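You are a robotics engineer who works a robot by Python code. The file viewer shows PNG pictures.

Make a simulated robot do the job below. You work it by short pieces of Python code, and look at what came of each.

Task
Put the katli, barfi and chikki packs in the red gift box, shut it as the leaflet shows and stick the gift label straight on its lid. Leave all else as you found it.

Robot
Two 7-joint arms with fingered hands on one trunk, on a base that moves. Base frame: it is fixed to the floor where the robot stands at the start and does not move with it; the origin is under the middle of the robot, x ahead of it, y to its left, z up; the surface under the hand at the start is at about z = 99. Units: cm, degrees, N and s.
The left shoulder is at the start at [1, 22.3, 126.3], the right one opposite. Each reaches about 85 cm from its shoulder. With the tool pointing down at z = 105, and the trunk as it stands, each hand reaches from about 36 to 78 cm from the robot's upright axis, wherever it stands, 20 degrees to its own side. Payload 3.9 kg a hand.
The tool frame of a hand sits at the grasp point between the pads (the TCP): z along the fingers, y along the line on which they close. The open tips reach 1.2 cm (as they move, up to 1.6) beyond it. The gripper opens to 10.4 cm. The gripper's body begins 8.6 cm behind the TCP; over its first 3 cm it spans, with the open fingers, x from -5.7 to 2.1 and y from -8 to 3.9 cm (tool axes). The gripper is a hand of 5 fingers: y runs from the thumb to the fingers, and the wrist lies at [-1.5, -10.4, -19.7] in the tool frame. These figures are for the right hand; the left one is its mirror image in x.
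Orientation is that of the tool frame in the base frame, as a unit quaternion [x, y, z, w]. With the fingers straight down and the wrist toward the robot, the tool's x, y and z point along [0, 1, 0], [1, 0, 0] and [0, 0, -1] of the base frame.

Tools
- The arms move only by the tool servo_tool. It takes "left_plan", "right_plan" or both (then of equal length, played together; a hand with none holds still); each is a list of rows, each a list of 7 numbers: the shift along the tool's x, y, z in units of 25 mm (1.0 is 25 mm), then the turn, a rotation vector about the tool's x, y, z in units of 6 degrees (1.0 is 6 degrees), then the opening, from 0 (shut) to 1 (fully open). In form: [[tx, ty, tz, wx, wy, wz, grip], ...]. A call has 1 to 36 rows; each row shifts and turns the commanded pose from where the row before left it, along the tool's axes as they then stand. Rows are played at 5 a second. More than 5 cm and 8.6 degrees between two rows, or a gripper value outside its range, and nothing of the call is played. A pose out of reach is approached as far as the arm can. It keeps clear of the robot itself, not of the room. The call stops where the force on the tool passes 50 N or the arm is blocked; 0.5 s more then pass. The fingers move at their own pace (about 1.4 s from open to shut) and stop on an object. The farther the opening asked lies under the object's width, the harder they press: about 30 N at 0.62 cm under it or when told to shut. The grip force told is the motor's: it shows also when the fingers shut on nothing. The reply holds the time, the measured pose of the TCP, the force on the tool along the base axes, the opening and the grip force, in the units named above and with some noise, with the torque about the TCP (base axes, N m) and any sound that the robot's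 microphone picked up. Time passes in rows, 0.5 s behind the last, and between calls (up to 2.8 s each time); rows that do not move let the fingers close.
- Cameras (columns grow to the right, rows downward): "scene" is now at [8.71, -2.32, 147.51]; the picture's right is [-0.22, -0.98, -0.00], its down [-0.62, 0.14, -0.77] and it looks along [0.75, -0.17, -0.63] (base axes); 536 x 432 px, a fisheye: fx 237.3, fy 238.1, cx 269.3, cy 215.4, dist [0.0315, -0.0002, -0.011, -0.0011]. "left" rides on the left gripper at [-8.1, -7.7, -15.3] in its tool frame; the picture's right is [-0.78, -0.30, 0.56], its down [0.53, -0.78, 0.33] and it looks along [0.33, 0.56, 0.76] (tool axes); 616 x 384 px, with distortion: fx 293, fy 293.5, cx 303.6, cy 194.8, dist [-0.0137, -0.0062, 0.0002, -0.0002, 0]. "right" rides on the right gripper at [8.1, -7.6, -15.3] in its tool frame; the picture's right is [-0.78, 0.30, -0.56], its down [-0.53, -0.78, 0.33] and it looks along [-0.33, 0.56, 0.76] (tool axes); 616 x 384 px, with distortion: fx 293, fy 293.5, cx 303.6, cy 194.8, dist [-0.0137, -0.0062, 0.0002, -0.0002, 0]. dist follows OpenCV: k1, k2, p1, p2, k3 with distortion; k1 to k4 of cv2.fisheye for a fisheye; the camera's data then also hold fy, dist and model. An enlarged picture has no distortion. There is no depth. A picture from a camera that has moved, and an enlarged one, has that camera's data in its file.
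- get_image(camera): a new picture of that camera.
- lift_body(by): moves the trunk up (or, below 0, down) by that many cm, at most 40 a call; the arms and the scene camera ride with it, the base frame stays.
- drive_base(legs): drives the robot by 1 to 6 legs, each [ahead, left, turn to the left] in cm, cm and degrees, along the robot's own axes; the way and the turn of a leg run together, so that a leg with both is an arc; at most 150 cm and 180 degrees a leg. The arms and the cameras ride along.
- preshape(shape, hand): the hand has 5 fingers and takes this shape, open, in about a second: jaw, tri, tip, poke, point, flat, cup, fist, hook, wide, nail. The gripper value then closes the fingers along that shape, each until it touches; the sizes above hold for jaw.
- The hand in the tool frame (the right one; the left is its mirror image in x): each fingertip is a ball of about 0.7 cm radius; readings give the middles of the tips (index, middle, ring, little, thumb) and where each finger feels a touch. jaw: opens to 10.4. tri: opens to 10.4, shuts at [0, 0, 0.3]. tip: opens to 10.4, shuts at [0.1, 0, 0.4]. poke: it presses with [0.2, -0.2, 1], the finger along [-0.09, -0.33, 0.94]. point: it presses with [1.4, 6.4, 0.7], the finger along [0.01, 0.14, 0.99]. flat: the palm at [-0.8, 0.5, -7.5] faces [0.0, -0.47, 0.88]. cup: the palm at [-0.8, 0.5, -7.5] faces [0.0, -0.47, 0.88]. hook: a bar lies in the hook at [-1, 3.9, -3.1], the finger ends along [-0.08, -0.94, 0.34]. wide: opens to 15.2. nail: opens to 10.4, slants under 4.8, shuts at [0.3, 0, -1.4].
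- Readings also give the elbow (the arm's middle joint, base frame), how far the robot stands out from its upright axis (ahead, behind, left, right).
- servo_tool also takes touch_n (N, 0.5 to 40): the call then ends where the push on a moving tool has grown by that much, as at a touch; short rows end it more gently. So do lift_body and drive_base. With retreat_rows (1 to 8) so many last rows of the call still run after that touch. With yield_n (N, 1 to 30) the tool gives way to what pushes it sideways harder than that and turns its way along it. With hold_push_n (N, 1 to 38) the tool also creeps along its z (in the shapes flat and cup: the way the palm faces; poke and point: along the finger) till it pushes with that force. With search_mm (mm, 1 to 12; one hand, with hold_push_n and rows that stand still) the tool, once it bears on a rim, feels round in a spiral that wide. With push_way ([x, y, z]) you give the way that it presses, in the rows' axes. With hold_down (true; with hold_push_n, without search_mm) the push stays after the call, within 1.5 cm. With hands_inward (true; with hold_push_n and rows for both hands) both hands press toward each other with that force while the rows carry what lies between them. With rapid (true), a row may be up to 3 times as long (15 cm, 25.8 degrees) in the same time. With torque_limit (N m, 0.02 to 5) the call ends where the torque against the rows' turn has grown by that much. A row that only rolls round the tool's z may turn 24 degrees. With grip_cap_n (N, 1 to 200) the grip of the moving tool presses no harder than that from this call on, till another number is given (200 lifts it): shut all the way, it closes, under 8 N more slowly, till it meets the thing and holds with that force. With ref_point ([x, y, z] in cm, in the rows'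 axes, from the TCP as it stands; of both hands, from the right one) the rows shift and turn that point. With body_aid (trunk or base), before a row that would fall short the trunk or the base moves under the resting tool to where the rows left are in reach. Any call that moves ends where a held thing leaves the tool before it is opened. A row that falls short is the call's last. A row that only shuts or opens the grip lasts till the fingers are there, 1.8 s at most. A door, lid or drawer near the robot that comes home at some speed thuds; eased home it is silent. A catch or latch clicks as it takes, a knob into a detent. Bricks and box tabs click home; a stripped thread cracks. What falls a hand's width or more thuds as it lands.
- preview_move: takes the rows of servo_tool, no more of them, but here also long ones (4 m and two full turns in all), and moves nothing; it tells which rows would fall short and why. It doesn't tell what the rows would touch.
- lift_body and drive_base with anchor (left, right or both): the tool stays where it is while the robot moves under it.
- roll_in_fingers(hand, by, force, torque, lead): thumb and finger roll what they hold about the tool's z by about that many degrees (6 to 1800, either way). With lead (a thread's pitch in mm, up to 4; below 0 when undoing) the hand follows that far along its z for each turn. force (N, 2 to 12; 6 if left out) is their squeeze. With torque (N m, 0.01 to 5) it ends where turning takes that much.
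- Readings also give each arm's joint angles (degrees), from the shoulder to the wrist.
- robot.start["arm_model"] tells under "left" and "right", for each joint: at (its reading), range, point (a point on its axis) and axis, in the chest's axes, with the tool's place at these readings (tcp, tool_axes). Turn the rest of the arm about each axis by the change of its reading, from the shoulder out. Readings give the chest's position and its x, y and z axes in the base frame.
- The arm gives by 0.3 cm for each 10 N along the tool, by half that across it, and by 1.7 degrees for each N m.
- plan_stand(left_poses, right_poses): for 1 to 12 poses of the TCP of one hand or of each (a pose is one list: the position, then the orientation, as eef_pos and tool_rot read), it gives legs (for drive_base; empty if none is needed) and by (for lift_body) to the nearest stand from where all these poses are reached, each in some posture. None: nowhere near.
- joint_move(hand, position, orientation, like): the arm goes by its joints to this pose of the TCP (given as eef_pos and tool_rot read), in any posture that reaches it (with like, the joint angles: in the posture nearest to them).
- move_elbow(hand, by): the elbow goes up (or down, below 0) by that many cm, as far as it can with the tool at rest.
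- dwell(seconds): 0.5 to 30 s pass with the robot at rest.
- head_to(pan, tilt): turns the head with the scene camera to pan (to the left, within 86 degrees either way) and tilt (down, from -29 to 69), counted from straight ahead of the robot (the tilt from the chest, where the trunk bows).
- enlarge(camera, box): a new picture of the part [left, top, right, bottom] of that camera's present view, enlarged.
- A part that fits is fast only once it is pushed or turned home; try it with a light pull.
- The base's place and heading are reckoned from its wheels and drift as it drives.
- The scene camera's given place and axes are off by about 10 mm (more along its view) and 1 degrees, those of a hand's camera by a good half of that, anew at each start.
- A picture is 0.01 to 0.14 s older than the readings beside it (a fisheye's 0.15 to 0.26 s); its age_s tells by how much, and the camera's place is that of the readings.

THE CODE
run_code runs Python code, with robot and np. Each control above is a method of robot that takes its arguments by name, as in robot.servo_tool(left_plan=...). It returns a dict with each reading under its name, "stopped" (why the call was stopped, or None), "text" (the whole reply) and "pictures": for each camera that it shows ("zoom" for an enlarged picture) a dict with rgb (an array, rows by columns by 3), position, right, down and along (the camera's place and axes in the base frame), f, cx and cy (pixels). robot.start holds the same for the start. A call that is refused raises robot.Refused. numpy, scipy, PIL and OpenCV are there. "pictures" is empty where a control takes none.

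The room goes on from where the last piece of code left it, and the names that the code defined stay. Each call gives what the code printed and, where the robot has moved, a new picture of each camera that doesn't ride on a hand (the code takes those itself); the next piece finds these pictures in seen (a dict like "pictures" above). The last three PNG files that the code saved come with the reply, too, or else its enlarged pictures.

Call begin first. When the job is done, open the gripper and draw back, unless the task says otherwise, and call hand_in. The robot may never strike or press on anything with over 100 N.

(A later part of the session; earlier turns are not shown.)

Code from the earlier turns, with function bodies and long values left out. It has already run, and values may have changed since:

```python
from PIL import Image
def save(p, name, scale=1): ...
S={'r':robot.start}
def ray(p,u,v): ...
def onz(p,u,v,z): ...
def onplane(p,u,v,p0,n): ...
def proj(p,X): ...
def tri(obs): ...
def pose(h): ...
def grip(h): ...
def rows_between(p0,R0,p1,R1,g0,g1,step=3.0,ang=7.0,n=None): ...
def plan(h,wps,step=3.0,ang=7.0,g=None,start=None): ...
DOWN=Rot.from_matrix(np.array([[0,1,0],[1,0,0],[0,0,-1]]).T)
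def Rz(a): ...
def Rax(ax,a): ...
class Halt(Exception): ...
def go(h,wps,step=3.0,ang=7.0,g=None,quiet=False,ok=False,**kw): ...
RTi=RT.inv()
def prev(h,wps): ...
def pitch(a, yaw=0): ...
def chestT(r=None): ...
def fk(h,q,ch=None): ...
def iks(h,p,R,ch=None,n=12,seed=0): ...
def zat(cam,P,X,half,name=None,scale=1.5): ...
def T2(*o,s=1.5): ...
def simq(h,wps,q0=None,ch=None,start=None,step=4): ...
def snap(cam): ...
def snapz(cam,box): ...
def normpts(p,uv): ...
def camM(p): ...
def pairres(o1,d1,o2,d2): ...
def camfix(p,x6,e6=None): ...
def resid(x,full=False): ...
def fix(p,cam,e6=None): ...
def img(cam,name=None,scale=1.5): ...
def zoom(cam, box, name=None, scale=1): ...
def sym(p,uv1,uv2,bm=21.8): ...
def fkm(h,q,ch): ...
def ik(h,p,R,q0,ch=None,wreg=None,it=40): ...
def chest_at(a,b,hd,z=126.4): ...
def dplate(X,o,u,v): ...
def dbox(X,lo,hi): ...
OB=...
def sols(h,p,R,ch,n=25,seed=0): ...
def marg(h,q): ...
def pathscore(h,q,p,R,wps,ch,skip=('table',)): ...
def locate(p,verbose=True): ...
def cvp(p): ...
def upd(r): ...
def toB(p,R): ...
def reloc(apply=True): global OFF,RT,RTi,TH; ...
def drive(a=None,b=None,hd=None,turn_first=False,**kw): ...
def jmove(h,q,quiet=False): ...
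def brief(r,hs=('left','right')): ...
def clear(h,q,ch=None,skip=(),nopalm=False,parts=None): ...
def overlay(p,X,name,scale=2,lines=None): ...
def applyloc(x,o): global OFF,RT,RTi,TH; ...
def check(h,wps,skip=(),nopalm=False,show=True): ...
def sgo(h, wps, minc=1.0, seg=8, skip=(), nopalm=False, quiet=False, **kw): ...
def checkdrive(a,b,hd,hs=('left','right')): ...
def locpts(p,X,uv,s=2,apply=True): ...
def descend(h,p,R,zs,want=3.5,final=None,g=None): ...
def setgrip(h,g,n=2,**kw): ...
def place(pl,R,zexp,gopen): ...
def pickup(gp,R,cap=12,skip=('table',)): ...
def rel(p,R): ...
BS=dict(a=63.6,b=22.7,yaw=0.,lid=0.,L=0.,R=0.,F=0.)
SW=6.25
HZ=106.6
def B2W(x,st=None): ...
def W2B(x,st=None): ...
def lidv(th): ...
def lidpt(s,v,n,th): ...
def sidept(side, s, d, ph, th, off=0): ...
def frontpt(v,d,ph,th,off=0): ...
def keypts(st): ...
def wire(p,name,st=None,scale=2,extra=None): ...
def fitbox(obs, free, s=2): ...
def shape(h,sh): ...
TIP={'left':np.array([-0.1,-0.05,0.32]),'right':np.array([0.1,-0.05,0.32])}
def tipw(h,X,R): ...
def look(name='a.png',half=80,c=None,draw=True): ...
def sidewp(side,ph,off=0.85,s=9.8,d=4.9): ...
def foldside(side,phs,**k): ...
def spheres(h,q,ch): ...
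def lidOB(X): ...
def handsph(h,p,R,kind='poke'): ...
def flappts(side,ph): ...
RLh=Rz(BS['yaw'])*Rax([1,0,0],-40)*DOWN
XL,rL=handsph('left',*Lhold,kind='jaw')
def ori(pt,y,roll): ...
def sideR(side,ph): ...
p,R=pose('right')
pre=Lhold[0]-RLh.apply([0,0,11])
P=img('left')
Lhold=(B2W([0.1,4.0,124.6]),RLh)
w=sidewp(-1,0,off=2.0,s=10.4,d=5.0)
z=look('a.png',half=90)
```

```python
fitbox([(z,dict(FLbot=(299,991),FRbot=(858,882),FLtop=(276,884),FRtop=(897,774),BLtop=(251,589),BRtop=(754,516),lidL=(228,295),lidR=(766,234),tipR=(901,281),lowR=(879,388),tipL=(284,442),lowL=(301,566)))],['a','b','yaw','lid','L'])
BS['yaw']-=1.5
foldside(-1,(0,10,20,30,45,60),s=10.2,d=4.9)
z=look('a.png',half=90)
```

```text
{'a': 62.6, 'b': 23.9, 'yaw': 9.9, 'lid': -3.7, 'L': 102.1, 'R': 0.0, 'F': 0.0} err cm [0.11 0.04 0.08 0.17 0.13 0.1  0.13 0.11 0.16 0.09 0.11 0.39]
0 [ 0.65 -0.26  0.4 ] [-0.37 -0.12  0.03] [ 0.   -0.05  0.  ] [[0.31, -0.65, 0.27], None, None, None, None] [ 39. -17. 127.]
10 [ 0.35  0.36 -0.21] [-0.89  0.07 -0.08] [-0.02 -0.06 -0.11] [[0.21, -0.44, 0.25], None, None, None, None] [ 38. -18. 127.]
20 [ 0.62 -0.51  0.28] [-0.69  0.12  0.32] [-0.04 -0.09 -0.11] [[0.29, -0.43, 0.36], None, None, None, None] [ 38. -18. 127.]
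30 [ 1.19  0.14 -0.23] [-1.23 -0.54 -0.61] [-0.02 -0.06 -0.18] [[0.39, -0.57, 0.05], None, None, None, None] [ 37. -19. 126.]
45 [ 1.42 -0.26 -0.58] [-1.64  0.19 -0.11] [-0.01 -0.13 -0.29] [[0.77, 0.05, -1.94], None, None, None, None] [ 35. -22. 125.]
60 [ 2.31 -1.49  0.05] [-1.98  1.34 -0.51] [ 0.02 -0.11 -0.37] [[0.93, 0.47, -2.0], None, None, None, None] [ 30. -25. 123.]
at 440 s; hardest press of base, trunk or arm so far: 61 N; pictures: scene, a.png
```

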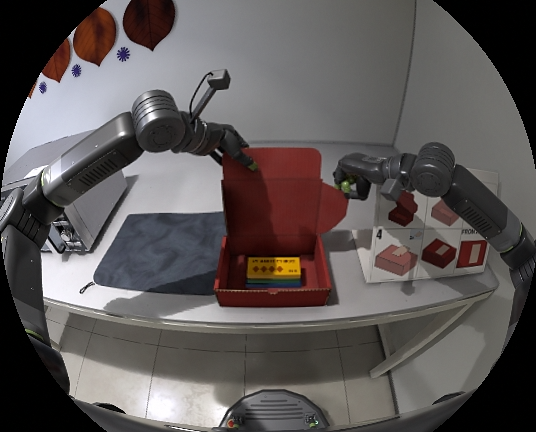

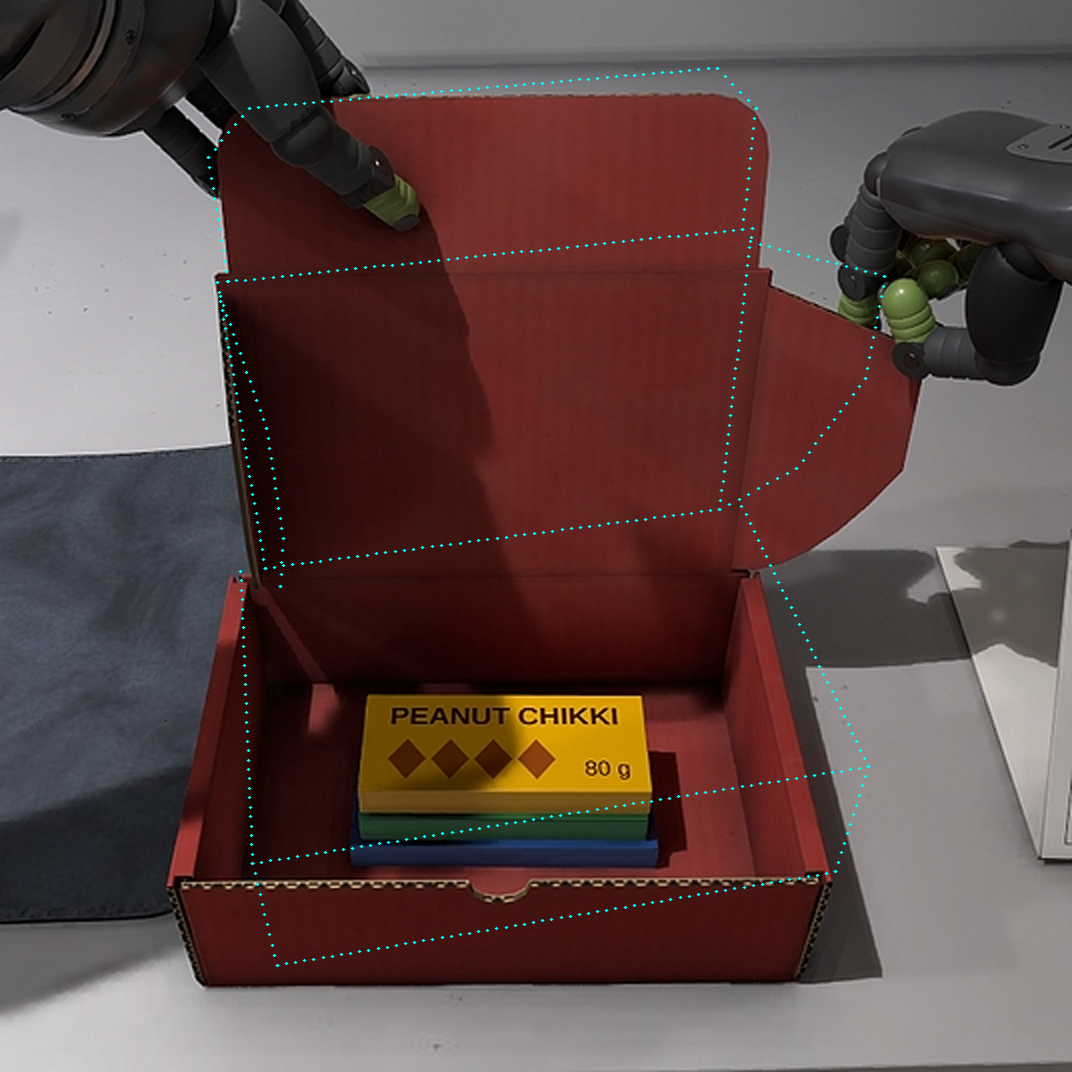

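```python
fitbox([(z,dict(FLbot=(203,986),FRbot=(800,982),FLtop=(168,885),FRtop=(832,879),BLtop=(230,578),BRtop=(760,573),lidL=(216,269),lidR=(771,269),lowR=(903,467)))],['a','b','yaw','lid','R'])
t=pose('right')[0]+pose('right')[1].apply(TIP['right']); print('tip in box frame',W2B(t), sidept(-1,10.2,4.9,BS['R'],BS['lid'],0.85))
```

```text
{'a': 60.0, 'b': 24.1, 'yaw': -1.4, 'lid': -10.5, 'L': 102.1, 'R': 16.0, 'F': 0.0} err cm [0.04 0.09 0.1  0.06 0.16 0.13 0.25 0.13 0.04]
tip in box frame [  1.89 -14.43 117.23] [  1.34 -15.74 116.73]
at 440 s; hardest press of base, trunk or arm so far: 61 N; pictures: none, as the robot has not moved
```

```python
p,R=pose('right'); go('right',[(p+[3,-0.3,0],pitch(10,15))],step=0.7,quiet=True)
p,R=pose('right'); sgo('right',[(p+[0,0,9],pitch(5,8))],minc=0.3,skip=('lid',))
setgrip('left',0.42,n=2)
p,R=pose('left'); go('left',[(p-R.apply([0,0,11]),R)],quiet=True)
z=look('a.png',half=90)
```

```text
check right clear (3.7, 'leaflet', 'poke10') margin 24 err 0.0 q end [ 94.  38. -63.  99.  65. -91.  45.] elbow [ 39. -17. 130.]
stopped=None t=442.9
 right pos [ 64.76   9.23 126.27] F [ 1.09 -0.27 -0.1 ] M [-0.02  0.02 -0.01] w 0.01 gf 0.1 elbow [ 39. -17. 131.] q [ 94.  38. -63.  99.  65. -91.  46.]
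  > left_touch: [[-0.65, 0.16, 0.29], [0.83, -0.14, 0.26], [2.55, -0.37, -0.16], [4.06, -0.39, -1.42], [0.06, -0.26, 0.21]]
stopped=None t=445.3
 left pos [ 63.21  27.79 124.63] F [0.55 0.74 0.4 ] M [0.02 0.02 0.  ] w 4.41 gf 0.1 elbow [ 39.  67. 131.] q [ 96.  42. -76. 108.  69. -62.  92.]
  > left_mean force: [-0.05, 0.07, -0.4]
  > right_mean force: [0.04, 0.21, 0.06]
at 448 s; hardest press of base, trunk or arm so far: 61 N; pictures: scene, a.png
```

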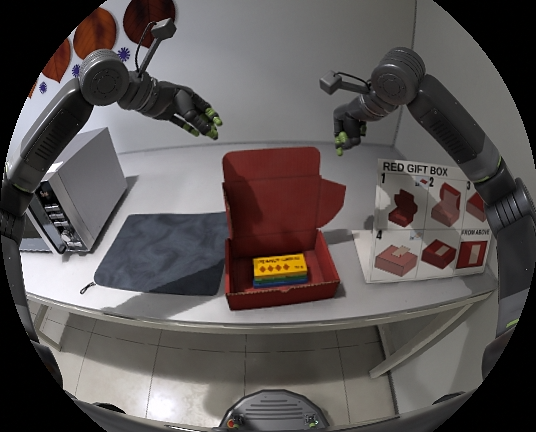

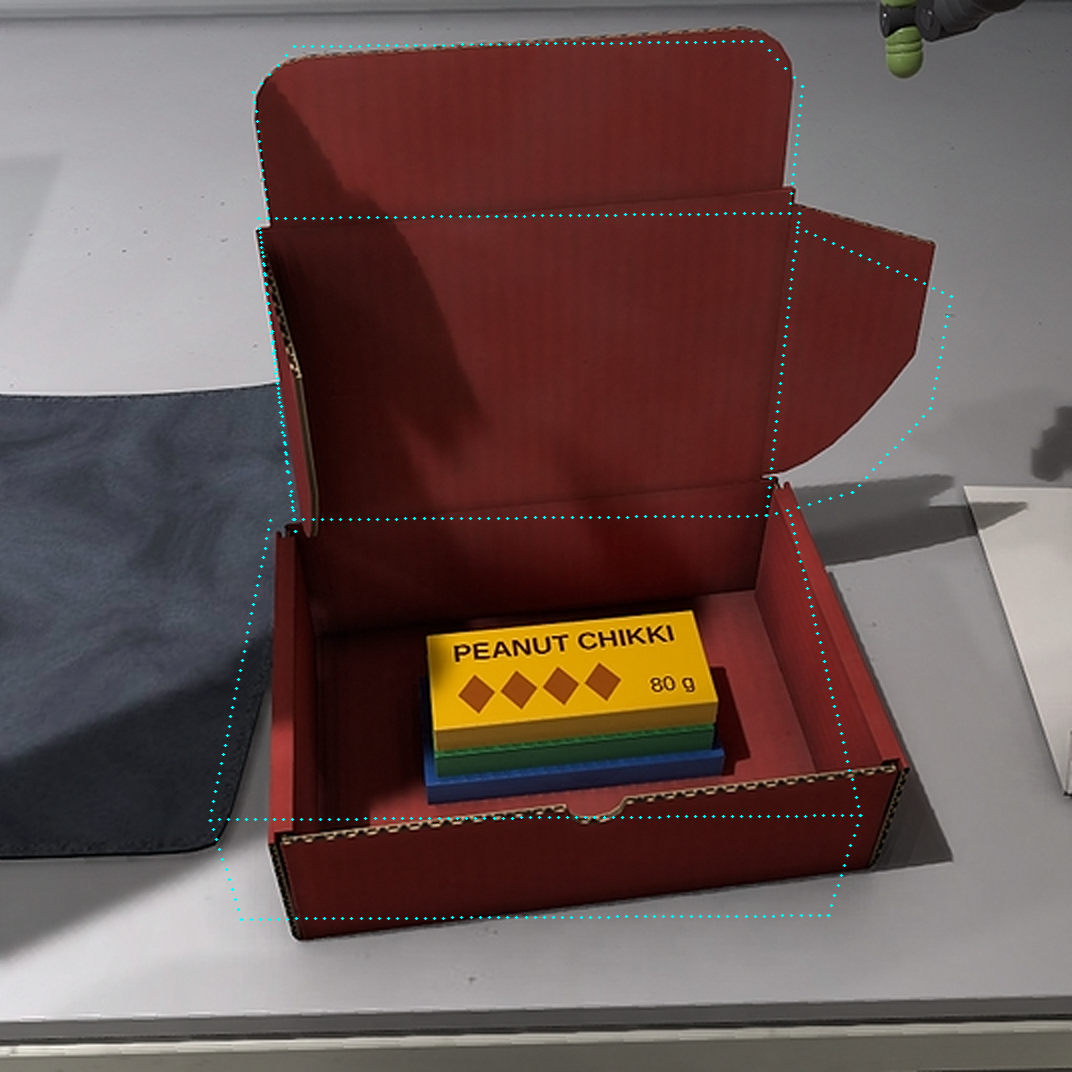

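```python
fitbox([(z,dict(FLbot=(296,940),FRbot=(872,869),FLtop=(271,841),FRtop=(910,767),BLtop=(276,533),BRtop=(788,484),lidL=(256,228),lidR=(795,188),tipR=(935,243),lowR=(914,353),tipL=(299,375),lowL=(316,500)))],['a','b','yaw','lid','L','R'])
Rp=pitch(45,20); vv=0.3
w0=tipw('right',B2W([-18.5,vv,103.2]),Rp); w1=tipw('right',B2W([-16+4.0,vv,103.2]),Rp)
sgo('right',[([48,8,122],pitch(25,15)),(w0[0]+[0,0,7],Rp),w0])
r=go('right',[w1],step=0.5)
go('right',[(w1[0]+[-3,0,0],Rp),(w1[0]+[-4,-3,9],Rp)],quiet=True)
sgo('right',[([48,6,124],pitch(20,15))])
z=look('a.png',half=90)
```

```text
{'a': 60.5, 'b': 23.7, 'yaw': 5.8, 'lid': -8.5, 'L': 102.6, 'R': -0.7, 'F': 0.0} err cm [0.07 0.09 0.01 0.14 0.15 0.1  0.31 0.24 0.2  0.03 0.02 0.37]
check right clear (0.2, 'boxwalls', 'poke0') margin 2 err 9.25 q end [  75.   19. -136.  142.  -37. -113.  110.] elbow [ 42.  -7. 118.]
check right clear (0.2, 'boxwalls', 'poke0') margin 2 err 9.25 q end [  75.   19. -136.  142.  -37. -113.  110.] elbow [ 42.  -7. 118.]
Traceback (most recent call last):
  File "code84", line 5, in <module>
    sgo('right',[([48,8,122],pitch(25,15)),(w0[0]+[0,0,7],Rp),w0])
    ~~~^^^^^^^^^^^^^^^^^^^^^^^^^^^^^^^^^^^^^^^^^^^^^^^^^^^^^^^^^^^
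  File "code35", line 21, in sgo
    check(h,segs[i:],skip,nopalm); raise Halt('unsafe at seg %d'%i)
                                   ^^^^^^^^^^^^^^^^^^^^^^^^^^^^^^^^
Halt: unsafe at seg 0
at 448 s; hardest press of base, trunk or arm so far: 61 N; pictures: none, as the robot has not moved
```

```python
Rp=pitch(15,40); vv=0.3
w0=tipw('right',B2W([-18.0,vv,104.4]),Rp); w1=tipw('right',B2W([-16+4.0,vv,104.4]),Rp)
sgo('right',[([48,10,122],pitch(15,35)),(w0[0]+[0,0,7],Rp),w0],minc=0.7)
r=go('right',[w1],step=0.5)
go('right',[(w1[0]+[-2.5,0,0],Rp),(w1[0]+[-3,-2,9],Rp)],quiet=True)
sgo('right',[([50,5,126],pitch(15,25))])
z=look('a.png',half=90)
```

```text
check right clear (0.1, 'boxwalls', 'poke0') margin 2 err 2.66 q end [ 28.  28. -45. 142.  27. -86.  28.] elbow [ 27. -11. 102.]
check right clear (0.1, 'boxwalls', 'poke0') margin 2 err 2.66 q end [ 28.  28. -45. 142.  27. -86.  28.] elbow [ 27. -11. 102.]
Traceback (most recent call last):
  File "code85", line 4, in <module>
    sgo('right',[([48,10,122],pitch(15,35)),(w0[0]+[0,0,7],Rp),w0],minc=0.7)
    ~~~^^^^^^^^^^^^^^^^^^^^^^^^^^^^^^^^^^^^^^^^^^^^^^^^^^^^^^^^^^^^^^^^^^^^^
  File "code35", line 21, in sgo
    check(h,segs[i:],skip,nopalm); raise Halt('unsafe at seg %d'%i)
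                                   ^^^^^^^^^^^^^^^^^^^^^^^^^^^^^^^^
Halt: unsafe at seg 0
at 448 s; hardest press of base, trunk or arm so far: 61 N; pictures: none, as the robot has not moved
```

```python
for pt,y in [(10,70),(15,80),(0,60),(20,90)]:
    Rp=pitch(pt,y); w0=tipw('right',B2W([-18.0,vv,104.4]),Rp); w1=tipw('right',B2W([-16+4.0,vv,104.4]),Rp)
    print(pt,y); c,m,e=check('right',[([48,12,124],pitch(10,50)),(w0[0]+[0,0,7],Rp),w0])
    if c>0.7 and m>6 and e<0.1: break
else: raise Halt('none')
sgo('right',[([48,12,124],pitch(10,50)),(w0[0]+[0,0,7],Rp),w0],minc=0.7)
r=go('right',[w1],step=0.5)
go('right',[(w1[0]+[-2.5,0,0],Rp),(w1[0]+[-3,-2,9],Rp)],quiet=True)
sgo('right',[([52,7,128],pitch(10,30))])
z=look('a.png',half=90)
```

```text
10 70
check right clear (0.9, 'boxwalls', 'poke4') margin 9 err 0.0 q end [ 58.  47. -68. 134.  64. -57.  12.] elbow [ 33. -20. 116.]
check right clear (0.9, 'boxwalls', 'poke4') margin 9 err 0.0 q end [ 58.  47. -68. 134.  64. -57.  12.] elbow [ 33. -20. 116.]
stopped=None t=455.1
 right pos [ 42.99  21.93 104.86] F [ 0.29  0.07 -0.1 ] M [ 0.   -0.02 -0.01] w 0.01 gf 0.0 elbow [ 32. -20. 116.] q [ 58.  47. -67. 134.  64. -57.  12.]
stopped=None t=458.0
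 right pos [ 48.53  22.44 104.63] F [ 0.07 -0.29 -0.2 ] M [0.   0.03 0.03] w 0.01 gf 0.0 elbow [ 34. -19. 116.] q [ 61.  42. -67. 123.  70. -56.   4.]
check right clear (7.7, 'boxwalls', 'poke0') margin 14 err 0.0 q end [ 90.  58. -51. 123.  84. -84.  34.] elbow [ 31. -24. 129.]
stopped=None t=462.9
 right pos [ 51.94   7.16 127.82] F [ 0.65 -0.16  0.  ] M [-0.01 -0.02  0.04] w 0.01 gf 0.2 elbow [ 31. -24. 129.] q [ 89.  57. -50. 123.  84. -84.  35.]
at 463 s; hardest press of base, trunk or arm so far: 61 N; pictures: scene, a.png
```

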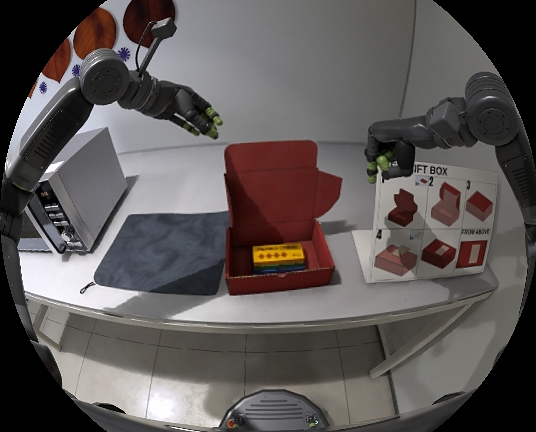

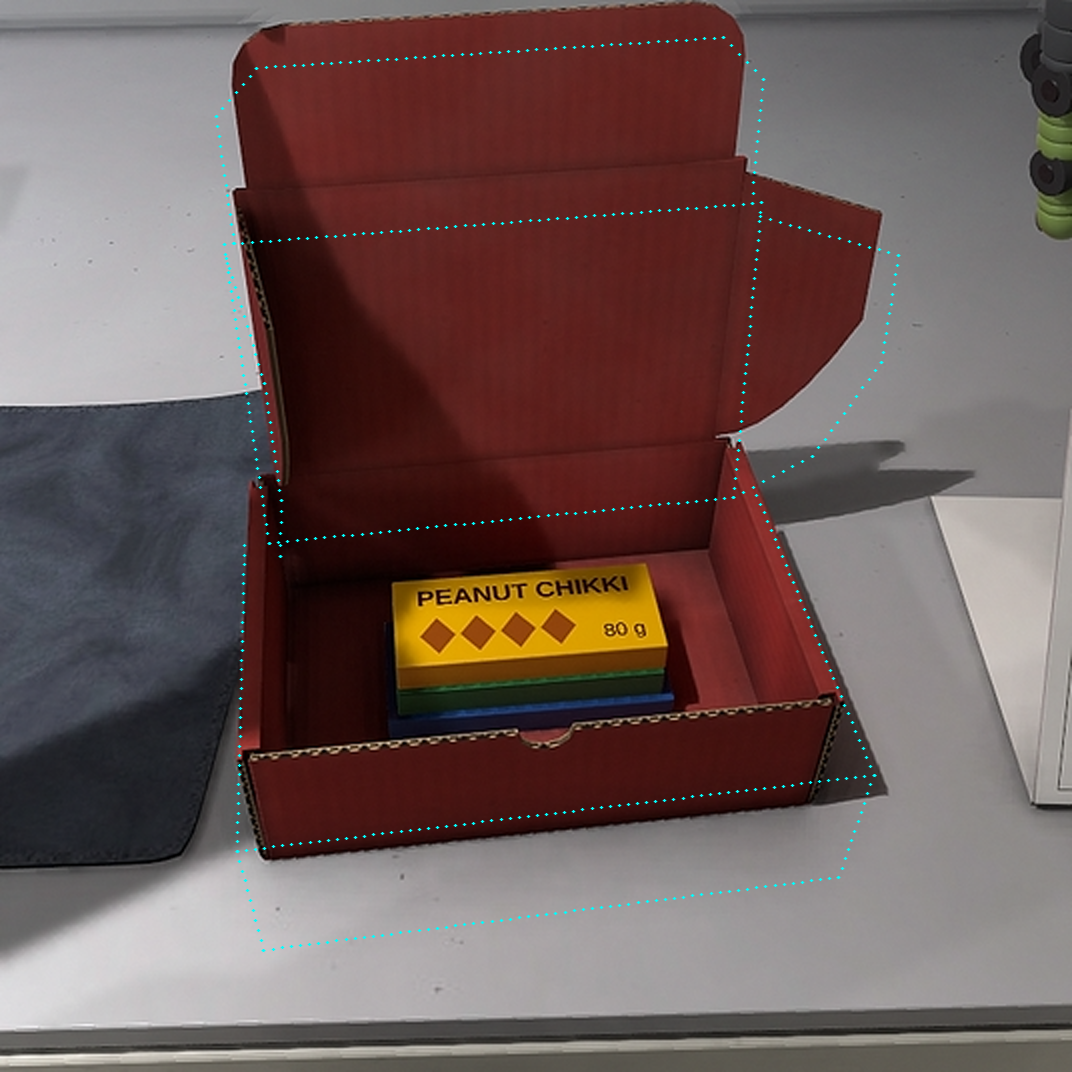

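```python
fitbox([(z,dict(FLbot=(265,860),FRbot=(812,802),FLtop=(241,757),FRtop=(843,699),lidL=(233,189),lidR=(747,156),tipR=(882,213),lowR=(864,318),tipL=(270,325),lowL=(288,450)))],['a','b','yaw','lid','L','R'])
s=img('scene'); a=zat('scene',s,B2W([-1,11,106]),18,None); b=zat('scene',s,B2W([-1,-11,106]),18,None)
Image.fromarray(np.hstack([a['rgb'],b['rgb']])).save('a.png')
P=img('right'); wire(P,'b.png'); P2=img('left'); wire(P2,'c.png')
```

```text
{'a': 64.2, 'b': 23.7, 'yaw': 4.8, 'lid': -7.3, 'L': 102.2, 'R': 0.6, 'F': 0.0} err cm [0.05 0.03 0.03 0.05 0.27 0.23 0.13 0.04 0.04 0.54]
at 463 s; hardest press of base, trunk or arm so far: 61 N; pictures: a.png, b.png, c.png
```

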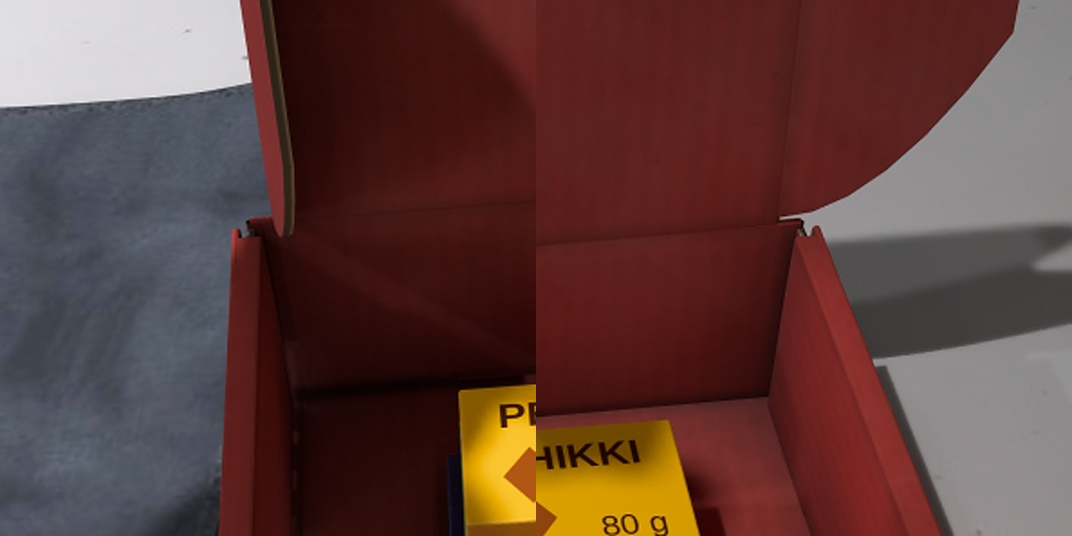

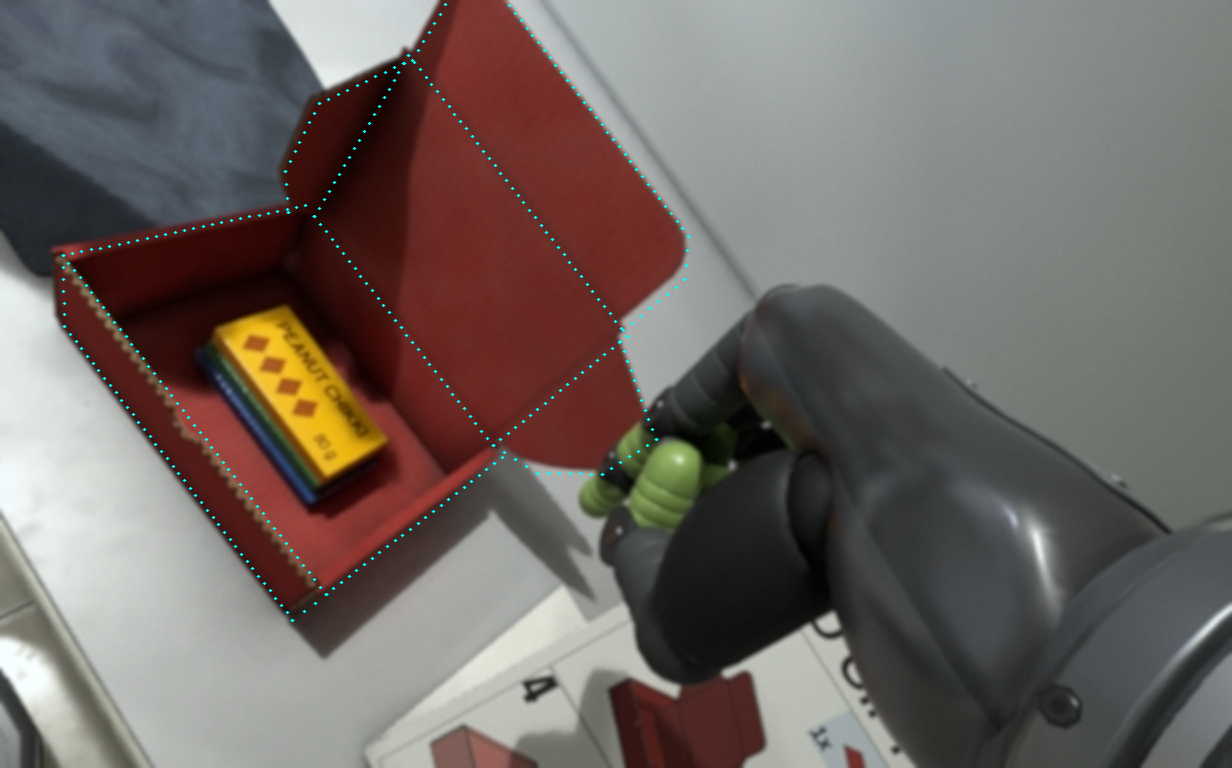

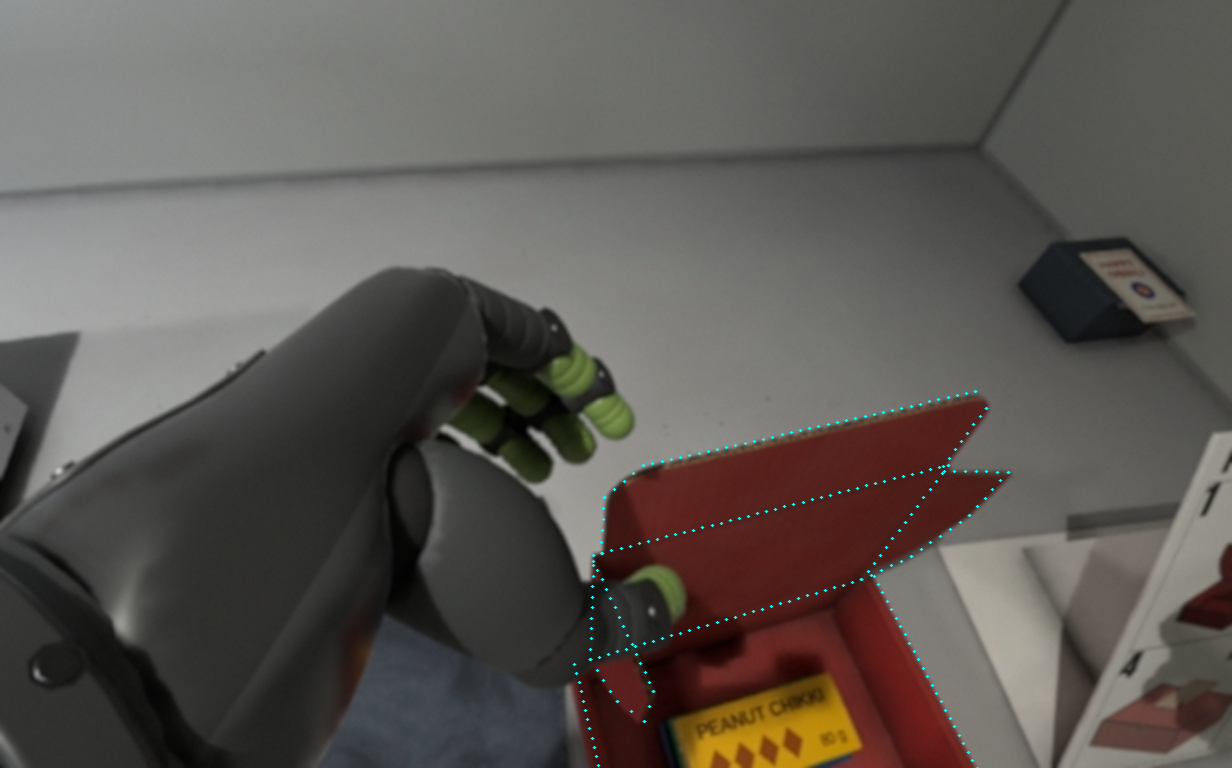

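```python
RLh=Rz(BS['yaw']-4)*Rax([1,0,0],-35)*DOWN
hp=B2W(lidpt(17.4,4.0,0,BS['lid'])+[0.1,0,0])
go('left',[(hp-RLh.apply([0,0,10]),RLh)],quiet=True)
r=go('left',[(hp,RLh)],step=1.0,touch_n=2.5)
r=setgrip('left',0.0,n=4,grip_cap_n=28)
hp2=B2W(lidpt(17.4,4.0,0,2.0)); hp2[2]=hp[2]+0.05
r=go('left',[(hp2,RLh)],step=0.4)
z=look('a.png',half=90)
```

```text
stopped=None t=469.9
 left pos [ 66.33  27.78 123.84] F [ 0.22 -0.98 -0.7 ] M [0.03 0.02 0.01] w 4.41 gf 0.0 elbow [ 40.  65. 131.] q [ 95.  38. -77.  98.  74. -61.  79.]
stopped=None t=472.7
 left pos [ 66.31  27.81 123.69] F [0.52 0.42 0.1 ] M [-0.05 -0.06 -0.03] w 0.00 gf 28.5 elbow [ 40.  65. 131.] q [ 95.  38. -77.  98.  74. -61.  79.]
  > left_mean force: [0.07, -0.21, 0.11]
  > left_touch: [[-0.56, 0.14, 0.27], [1.32, -0.16, 0.36], [2.67, -0.36, -0.05], -, [0.06, -0.27, 0.22]]
  > right_mean force: [0.06, -0.02, -0.04]
stopped=None t=475.2
 left pos [ 63.28  27.67 124.01] F [ 0.46 -0.2  -0.9 ] M [-0.   -0.04  0.02] w 0.00 gf 27.7 elbow [ 40.  67. 131.] q [ 95.  40. -76. 105.  72. -63.  84.]
  > left_touch: [[-0.66, 0.1, 0.43], [1.24, -0.18, 0.38], [2.7, -0.46, 0.05], -, [0.0, -0.34, 0.2]]
at 476 s; hardest press of base, trunk or arm so far: 61 N; pictures: scene, a.png
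```

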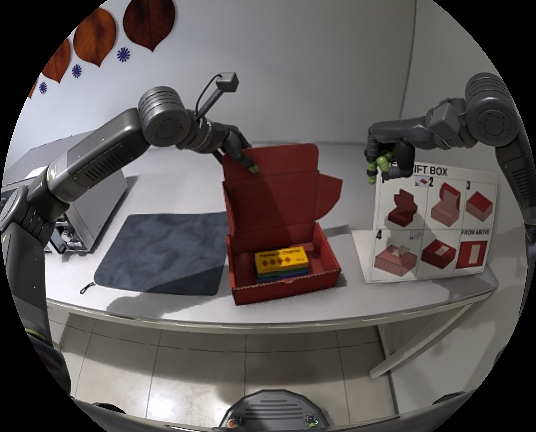

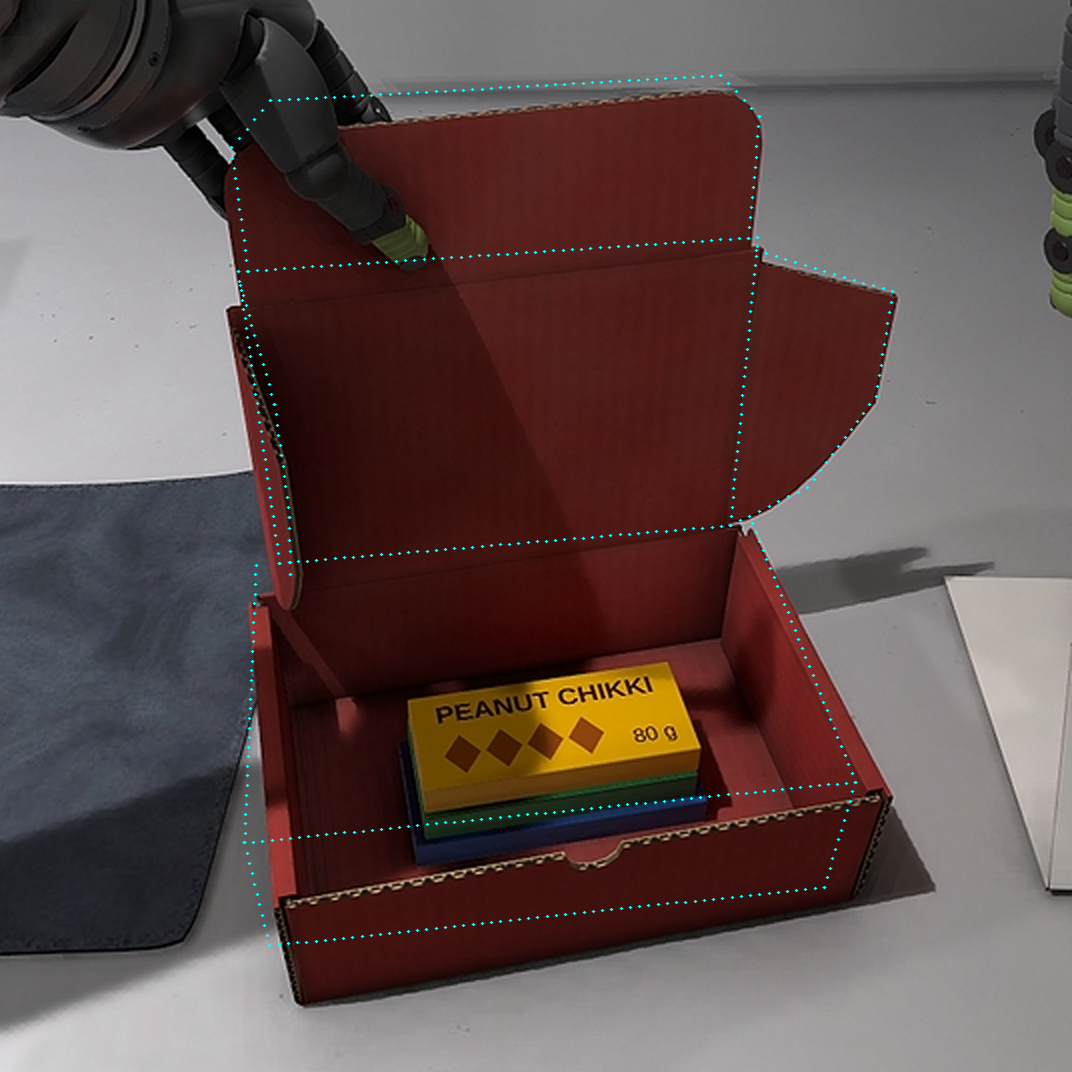

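```python
BS['w']=0.5
def lidpt(s,v,n,th,w=None): e,nn=lidv(th); return np.array([BS['w'] if w is None else w,v,HZ])+e*s+nn*n
fitbox([(z,dict(FLbot=(299,1005),FRbot=(854,899),FLtop=(275,905),FRtop=(892,793),BLtop=(249,604),BRtop=(751,532),lidL=(228,308),lidR=(762,248),tipR=(897,295),lowR=(878,402),tipL=(284,456)))],['a','b','yaw','lid','L','R'])
sgo('right',[([54,6,130],pitch(5,15))],quiet=True)
shape('right','jaw'); setgrip('right',0.36,n=1)
def pinchR(ph,d=2.7,s=10.4,up=0):
    Rb=Rz(BS['yaw'])*Rax([0,1,0],-BS['lid'])
    return (B2W(sidept(-1,s+up,d,ph,BS['lid'],0.1)), Rb*Rz(-ph)*DOWN)
sgo('right',[pinchR(0,up=8)],minc=0.5,skip=('lid',))
check('right',[pinchR(0)]+[pinchR(ph) for ph in (20,40,60,78)],skip=('lid',))
z=look('a.png',half=90); P=img('right'); wire(P,'b.png')
```

```text
{'a': 62.5, 'b': 23.6, 'yaw': 9.7, 'lid': -4.0, 'L': 102.2, 'R': 3.7, 'F': 0.0, 'w': 0.5} err cm [0.06 0.07 0.11 0.1  0.23 0.16 0.11 0.13 0.26 0.13 0.06]
stopped=None t=479.7
 right pos [ 53.88   5.85 130.11] F [ 0.13 -0.59  0.1 ] M [ 0.   -0.01 -0.01] w 3.55 gf 0.0 elbow [ 34. -22. 132.] q [ 97.  50. -54. 116.  80. -97.  46.]
  > left_mean force: [0.03, 0.36, -1.87]
  > left_touch: [[-0.6, 0.09, 0.4], [0.82, -0.24, 0.38], [2.76, -0.54, 0.09], -, [-0.03, -0.29, 0.22]]
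  > right_mean force: [-0.13, 0.26, 0.03]
check right clear (4.5, 'leaflet', 'tip') margin 18 err 0.0 q end [ 95.  31. -65.  86.  69. -93.  39.] elbow [ 41. -13. 131.]
stopped=None t=482.0
 right pos [ 66.72  10.62 124.83] F [ 0.17  0.14 -0.4 ] M [-0.    0.01  0.01] w 3.66 gf 0.1 elbow [ 41. -13. 132.] q [ 95.  31. -65.  86.  69. -93.  40.]
  > left_touch: [[-0.71, 0.08, 0.28], [1.16, -0.25, 0.34], [2.63, -0.49, -0.03], -, [-0.01, -0.37, 0.15]]
check right clear (3.9, 'leaflet', 'hand') margin 2 err 0.0 q end [ 108.   15. -100.   80.   81. -113.  124.] elbow [ 43.  -4. 138.]
at 483 s; hardest press of base, trunk or arm so far: 61 N; pictures: scene, a.png, b.png
```

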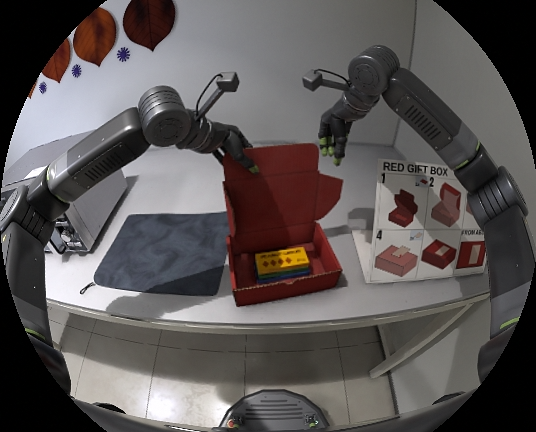

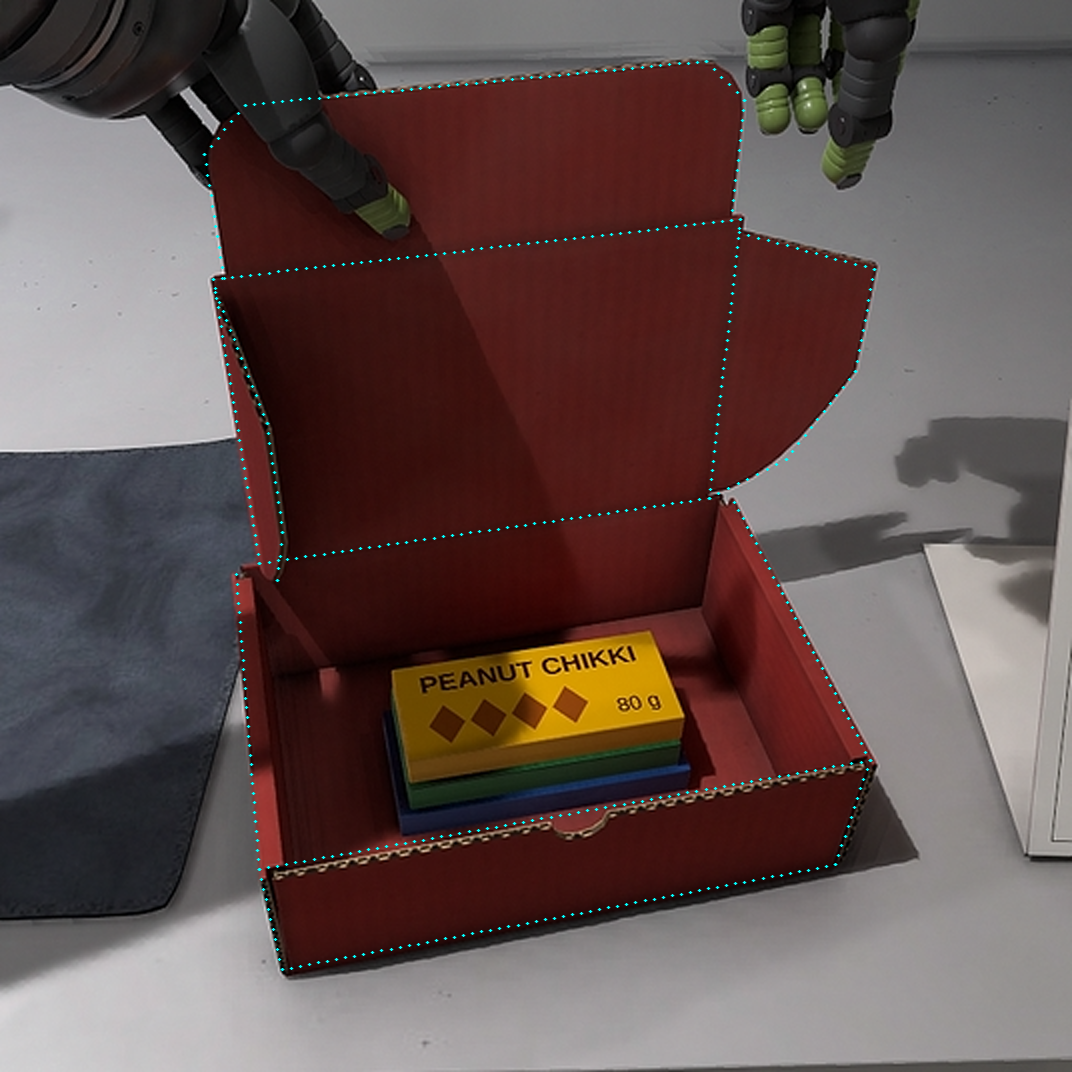

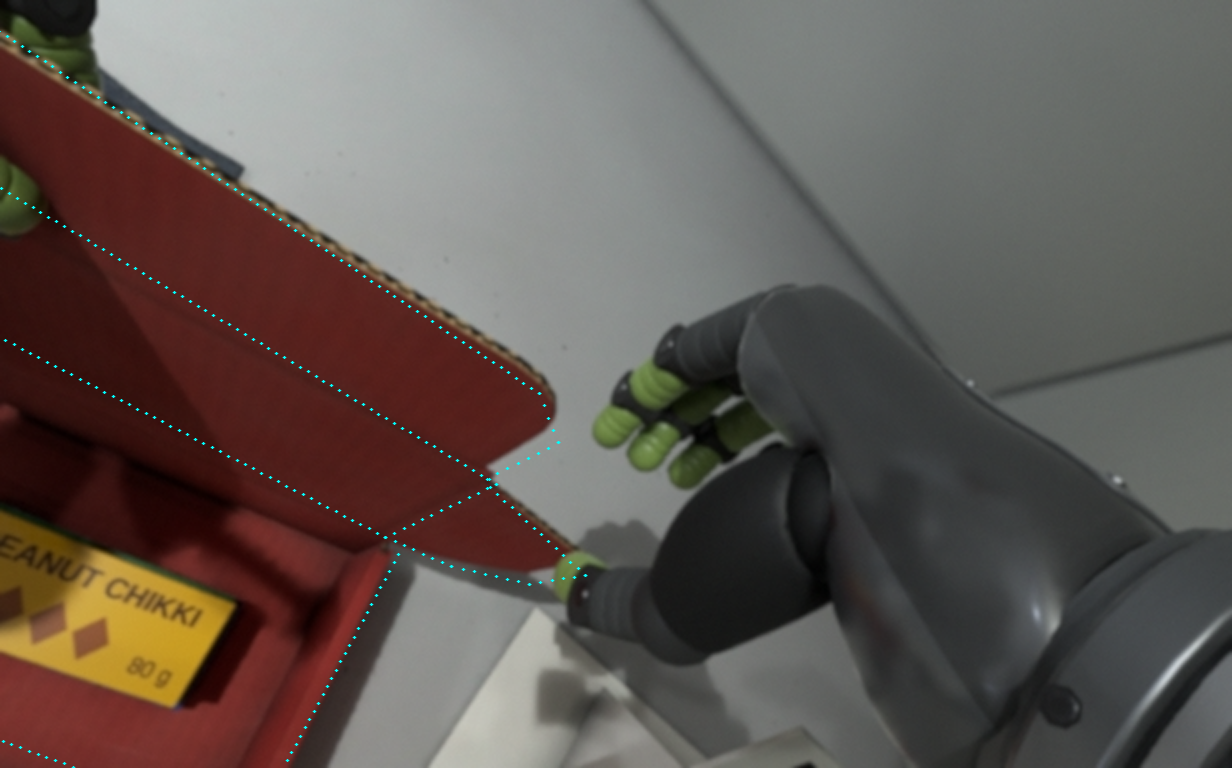

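```python
print('lidR tri',T2((z,(744),(216)),(P,487,468),s=2),keypts(BS)['lidR'])
print('BRtop tri',T2((z,733,500),(P,388,549),s=2),keypts(BS)['BRtop'])
p,R=pose('left'); r=go('left',[(p+[0,0,-0.6],RLh)],step=0.1,touch_n=4,ok=True)
r=go('right',[pinchR(0,d=2.5)],step=1.0,touch_n=2.5)
r=setgrip('right',0.0,n=3,grip_cap_n=15)
for ph in (10,25,40):
    r=go('right',[pinchR(ph,d=2.5)],step=0.5,ang=3,quiet=True); r=upd(robot.dwell(seconds=0.5)); print(ph,RTi.apply(r['right_mean force']),r['right_moment'],RTi.apply(r['left_mean force']),r['left_moment'],r.get('right_touch'),np.round(r['right_joint angles']))
z=look('a.png',half=90)
```

```text
lidR tri (array([ 65.98,  13.46, 121.27]), [0.4, 0.4]) [ 65.81  13.26 121.26]
BRtop tri (array([ 64.3 ,  12.28, 106.87]), [0.27, 0.27]) [ 64.5   11.92 106.6 ]
stopped=stopped in row 6 (left hand): the force on the tool changed by as much as was asked; the commanded pose now lies on the row's line, as far along as the tool got t=484.4
 left pos [ 63.46  27.73 123.64] F [ 0.65  0.76 -2.7 ] M [-0.01 -0.   -0.02] w 0.00 gf 27.9 elbow [ 40.  66. 131.] q [ 96.  40. -77. 105.  73. -63.  84.]
  > left_touch: [[-0.75, 0.09, 0.42], [0.93, -0.14, 0.41], [2.62, -0.57, -0.08], -, [0.01, -0.3, 0.29]]
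stopped=None t=488.0
 right pos [ 66.03  10.73 117.21] F [0.25 0.26 0.2 ] M [0.01 0.02 0.01] w 3.66 gf 0.1 elbow [ 40. -15. 127.] q [ 86.  34. -67.  94.  65. -88.  44.]
  > left_touch: [[-0.73, 0.14, 0.44], [1.07, -0.16, 0.49], [2.59, -0.57, 0.02], -, [0.07, -0.27, 0.16]]
stopped=None t=490.3
 right pos [ 66.05  10.75 117.18] F [-1.65  0.04  0.  ] M [ 0.01 -0.02  0.06] w 0.01 gf 14.3 elbow [ 40. -15. 127.] q [ 86.  34. -67.  93.  65. -88.  44.]
  > left_mean force: [0.2, -0.31, -2.1]
  > left_touch: [[-0.73, 0.11, 0.52], [0.99, -0.15, 0.42], [2.65, -0.59, -0.05], -, [0.11, -0.3, 0.27]]
  > right_mean force: [-0.22, -0.16, 0.07]
  > right_touch: [[0.65, -0.09, 0.39], [-1.12, -0.16, 0.31], [-2.72, -0.37, 0.07], -, [-0.01, -0.51, 0.27]]
10 [0.04 0.2  2.4 ] [-0.01  0.03  0.08] [ 0.36 -0.33 -2.76] [-0.02 -0.08 -0.03] [[0.64, -0.21, 0.42], [-1.2, -0.27, 0.3], [-2.78, -0.28, 0.13], None, [-0.03, -0.5, 0.32]] [ 89.  33. -70.  95.  62. -92.  55.]
25 [-0.42 -3.65  4.43] [0.03 0.06 0.14] [ 0.43  2.96 -1.49] [-0.   -0.03 -0.02] [[0.6, -0.26, 0.43], [-1.18, -0.21, 0.34], [-2.83, -0.16, 0.0], None, [-0.07, -0.44, 0.36]] [  90.   30.  -71.   95.   57. -101.   70.]
40 [-0.22 -2.22  4.11] [0.01 0.   0.11] [ 0.24  3.4  -0.37] [ 0.08 -0.06 -0.05] [[0.6, -0.21, 0.41], [-1.14, -0.2, 0.44], [-2.77, -0.2, 0.13], None, [0.02, -0.5, 0.32]] [  95.   27.  -78.   93.   60. -108.   86.]
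at 497 s; hardest press of base, trunk or arm so far: 61 N; pictures: scene, a.png
```

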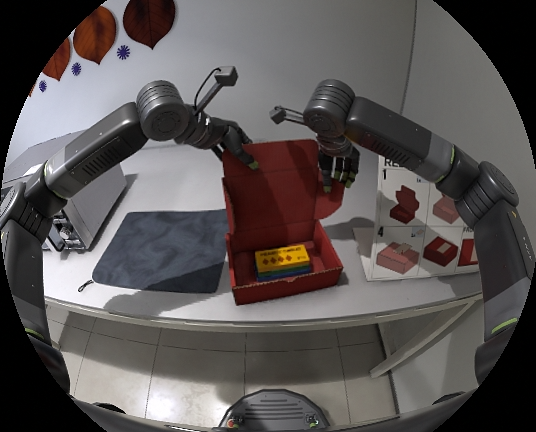

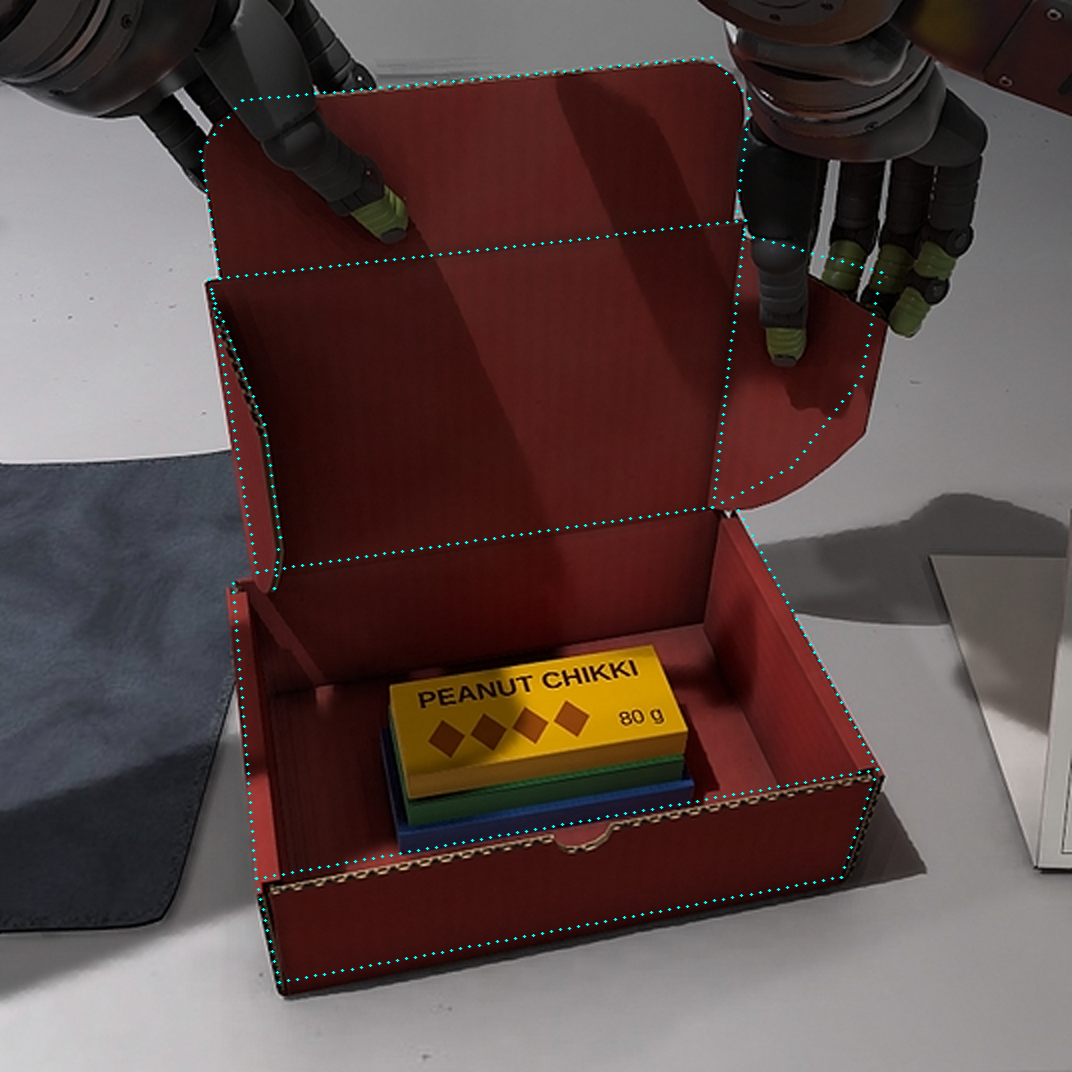

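```python
r=upd(robot.move_elbow(hand='right',by=6)); brief(r,('right',))
for ph in (52,64,75):
    c,m,e=check('right',[pinchR(ph,d=2.5)],skip=('lid',))
    if e>0.3: break
    r=go('right',[pinchR(ph,d=2.5)],step=0.5,ang=3,quiet=True); r=upd(robot.dwell(seconds=0.5)); print(ph,RTi.apply(r['right_mean force']),r['right_moment'],RTi.apply(r['left_mean force']),r['left_moment'],np.round(r['right_joint angles']))
z=look('a.png',half=90)
```

```text
stopped=None t=498.0
 right pos [ 64.19  11.13 117.05] F [-1.13 -1.79  3.7 ] M [0.04 0.02 0.08] w 0.01 gf 15.0 elbow [ 41. -11. 136.] q [107.  27. -95.  93.  71. -97.  92.]
  > left_touch: [[-1.16, 0.12, 0.38], [1.13, -0.17, 0.43], [2.68, -0.53, 0.01], -, [0.03, -0.43, 0.22]]
  > right_touch: [[0.56, -0.18, 0.44], [-1.12, -0.25, 0.34], [-2.74, -0.15, -0.01], -, [-0.16, -0.49, 0.33]]
check right clear (4.9, 'leaflet', 'palm') margin 12 err 0.0 q end [ 107.   24.  -95.   90.   73. -103.  101.] elbow [ 42.  -9. 136.]
52 [-1.86 -0.79  3.15] [0.04 0.02 0.15] [0.79 2.58 0.23] [ 0.03 -0.04 -0.04] [ 107.   24.  -95.   90.   73. -104.  101.]
check right clear (5.3, 'leaflet', 'palm') margin 5 err 0.0 q end [ 107.   20.  -95.   85.   75. -110.  111.] elbow [ 43.  -7. 136.]
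64 [-2.57 -0.06  3.14] [0.04 0.04 0.1 ] [1.55 2.02 0.15] [ 0.04 -0.04  0.03] [ 112.   18. -104.   85.   81. -104.  112.]
check right clear (5.8, 'leaflet', 'palm') margin 6 err 0.0 q end [ 112.   15. -105.   80.   84. -109.  121.] elbow [ 43.  -4. 139.]
75 [-2.57  0.62  4.67] [0.05 0.03 0.16] [ 0.88  1.24 -0.05] [-0.01 -0.05  0.01] [ 117.   13. -113.   80.   91. -103.  121.]
at 504 s; hardest press of base, trunk or arm so far: 61 N; pictures: scene, a.png
```

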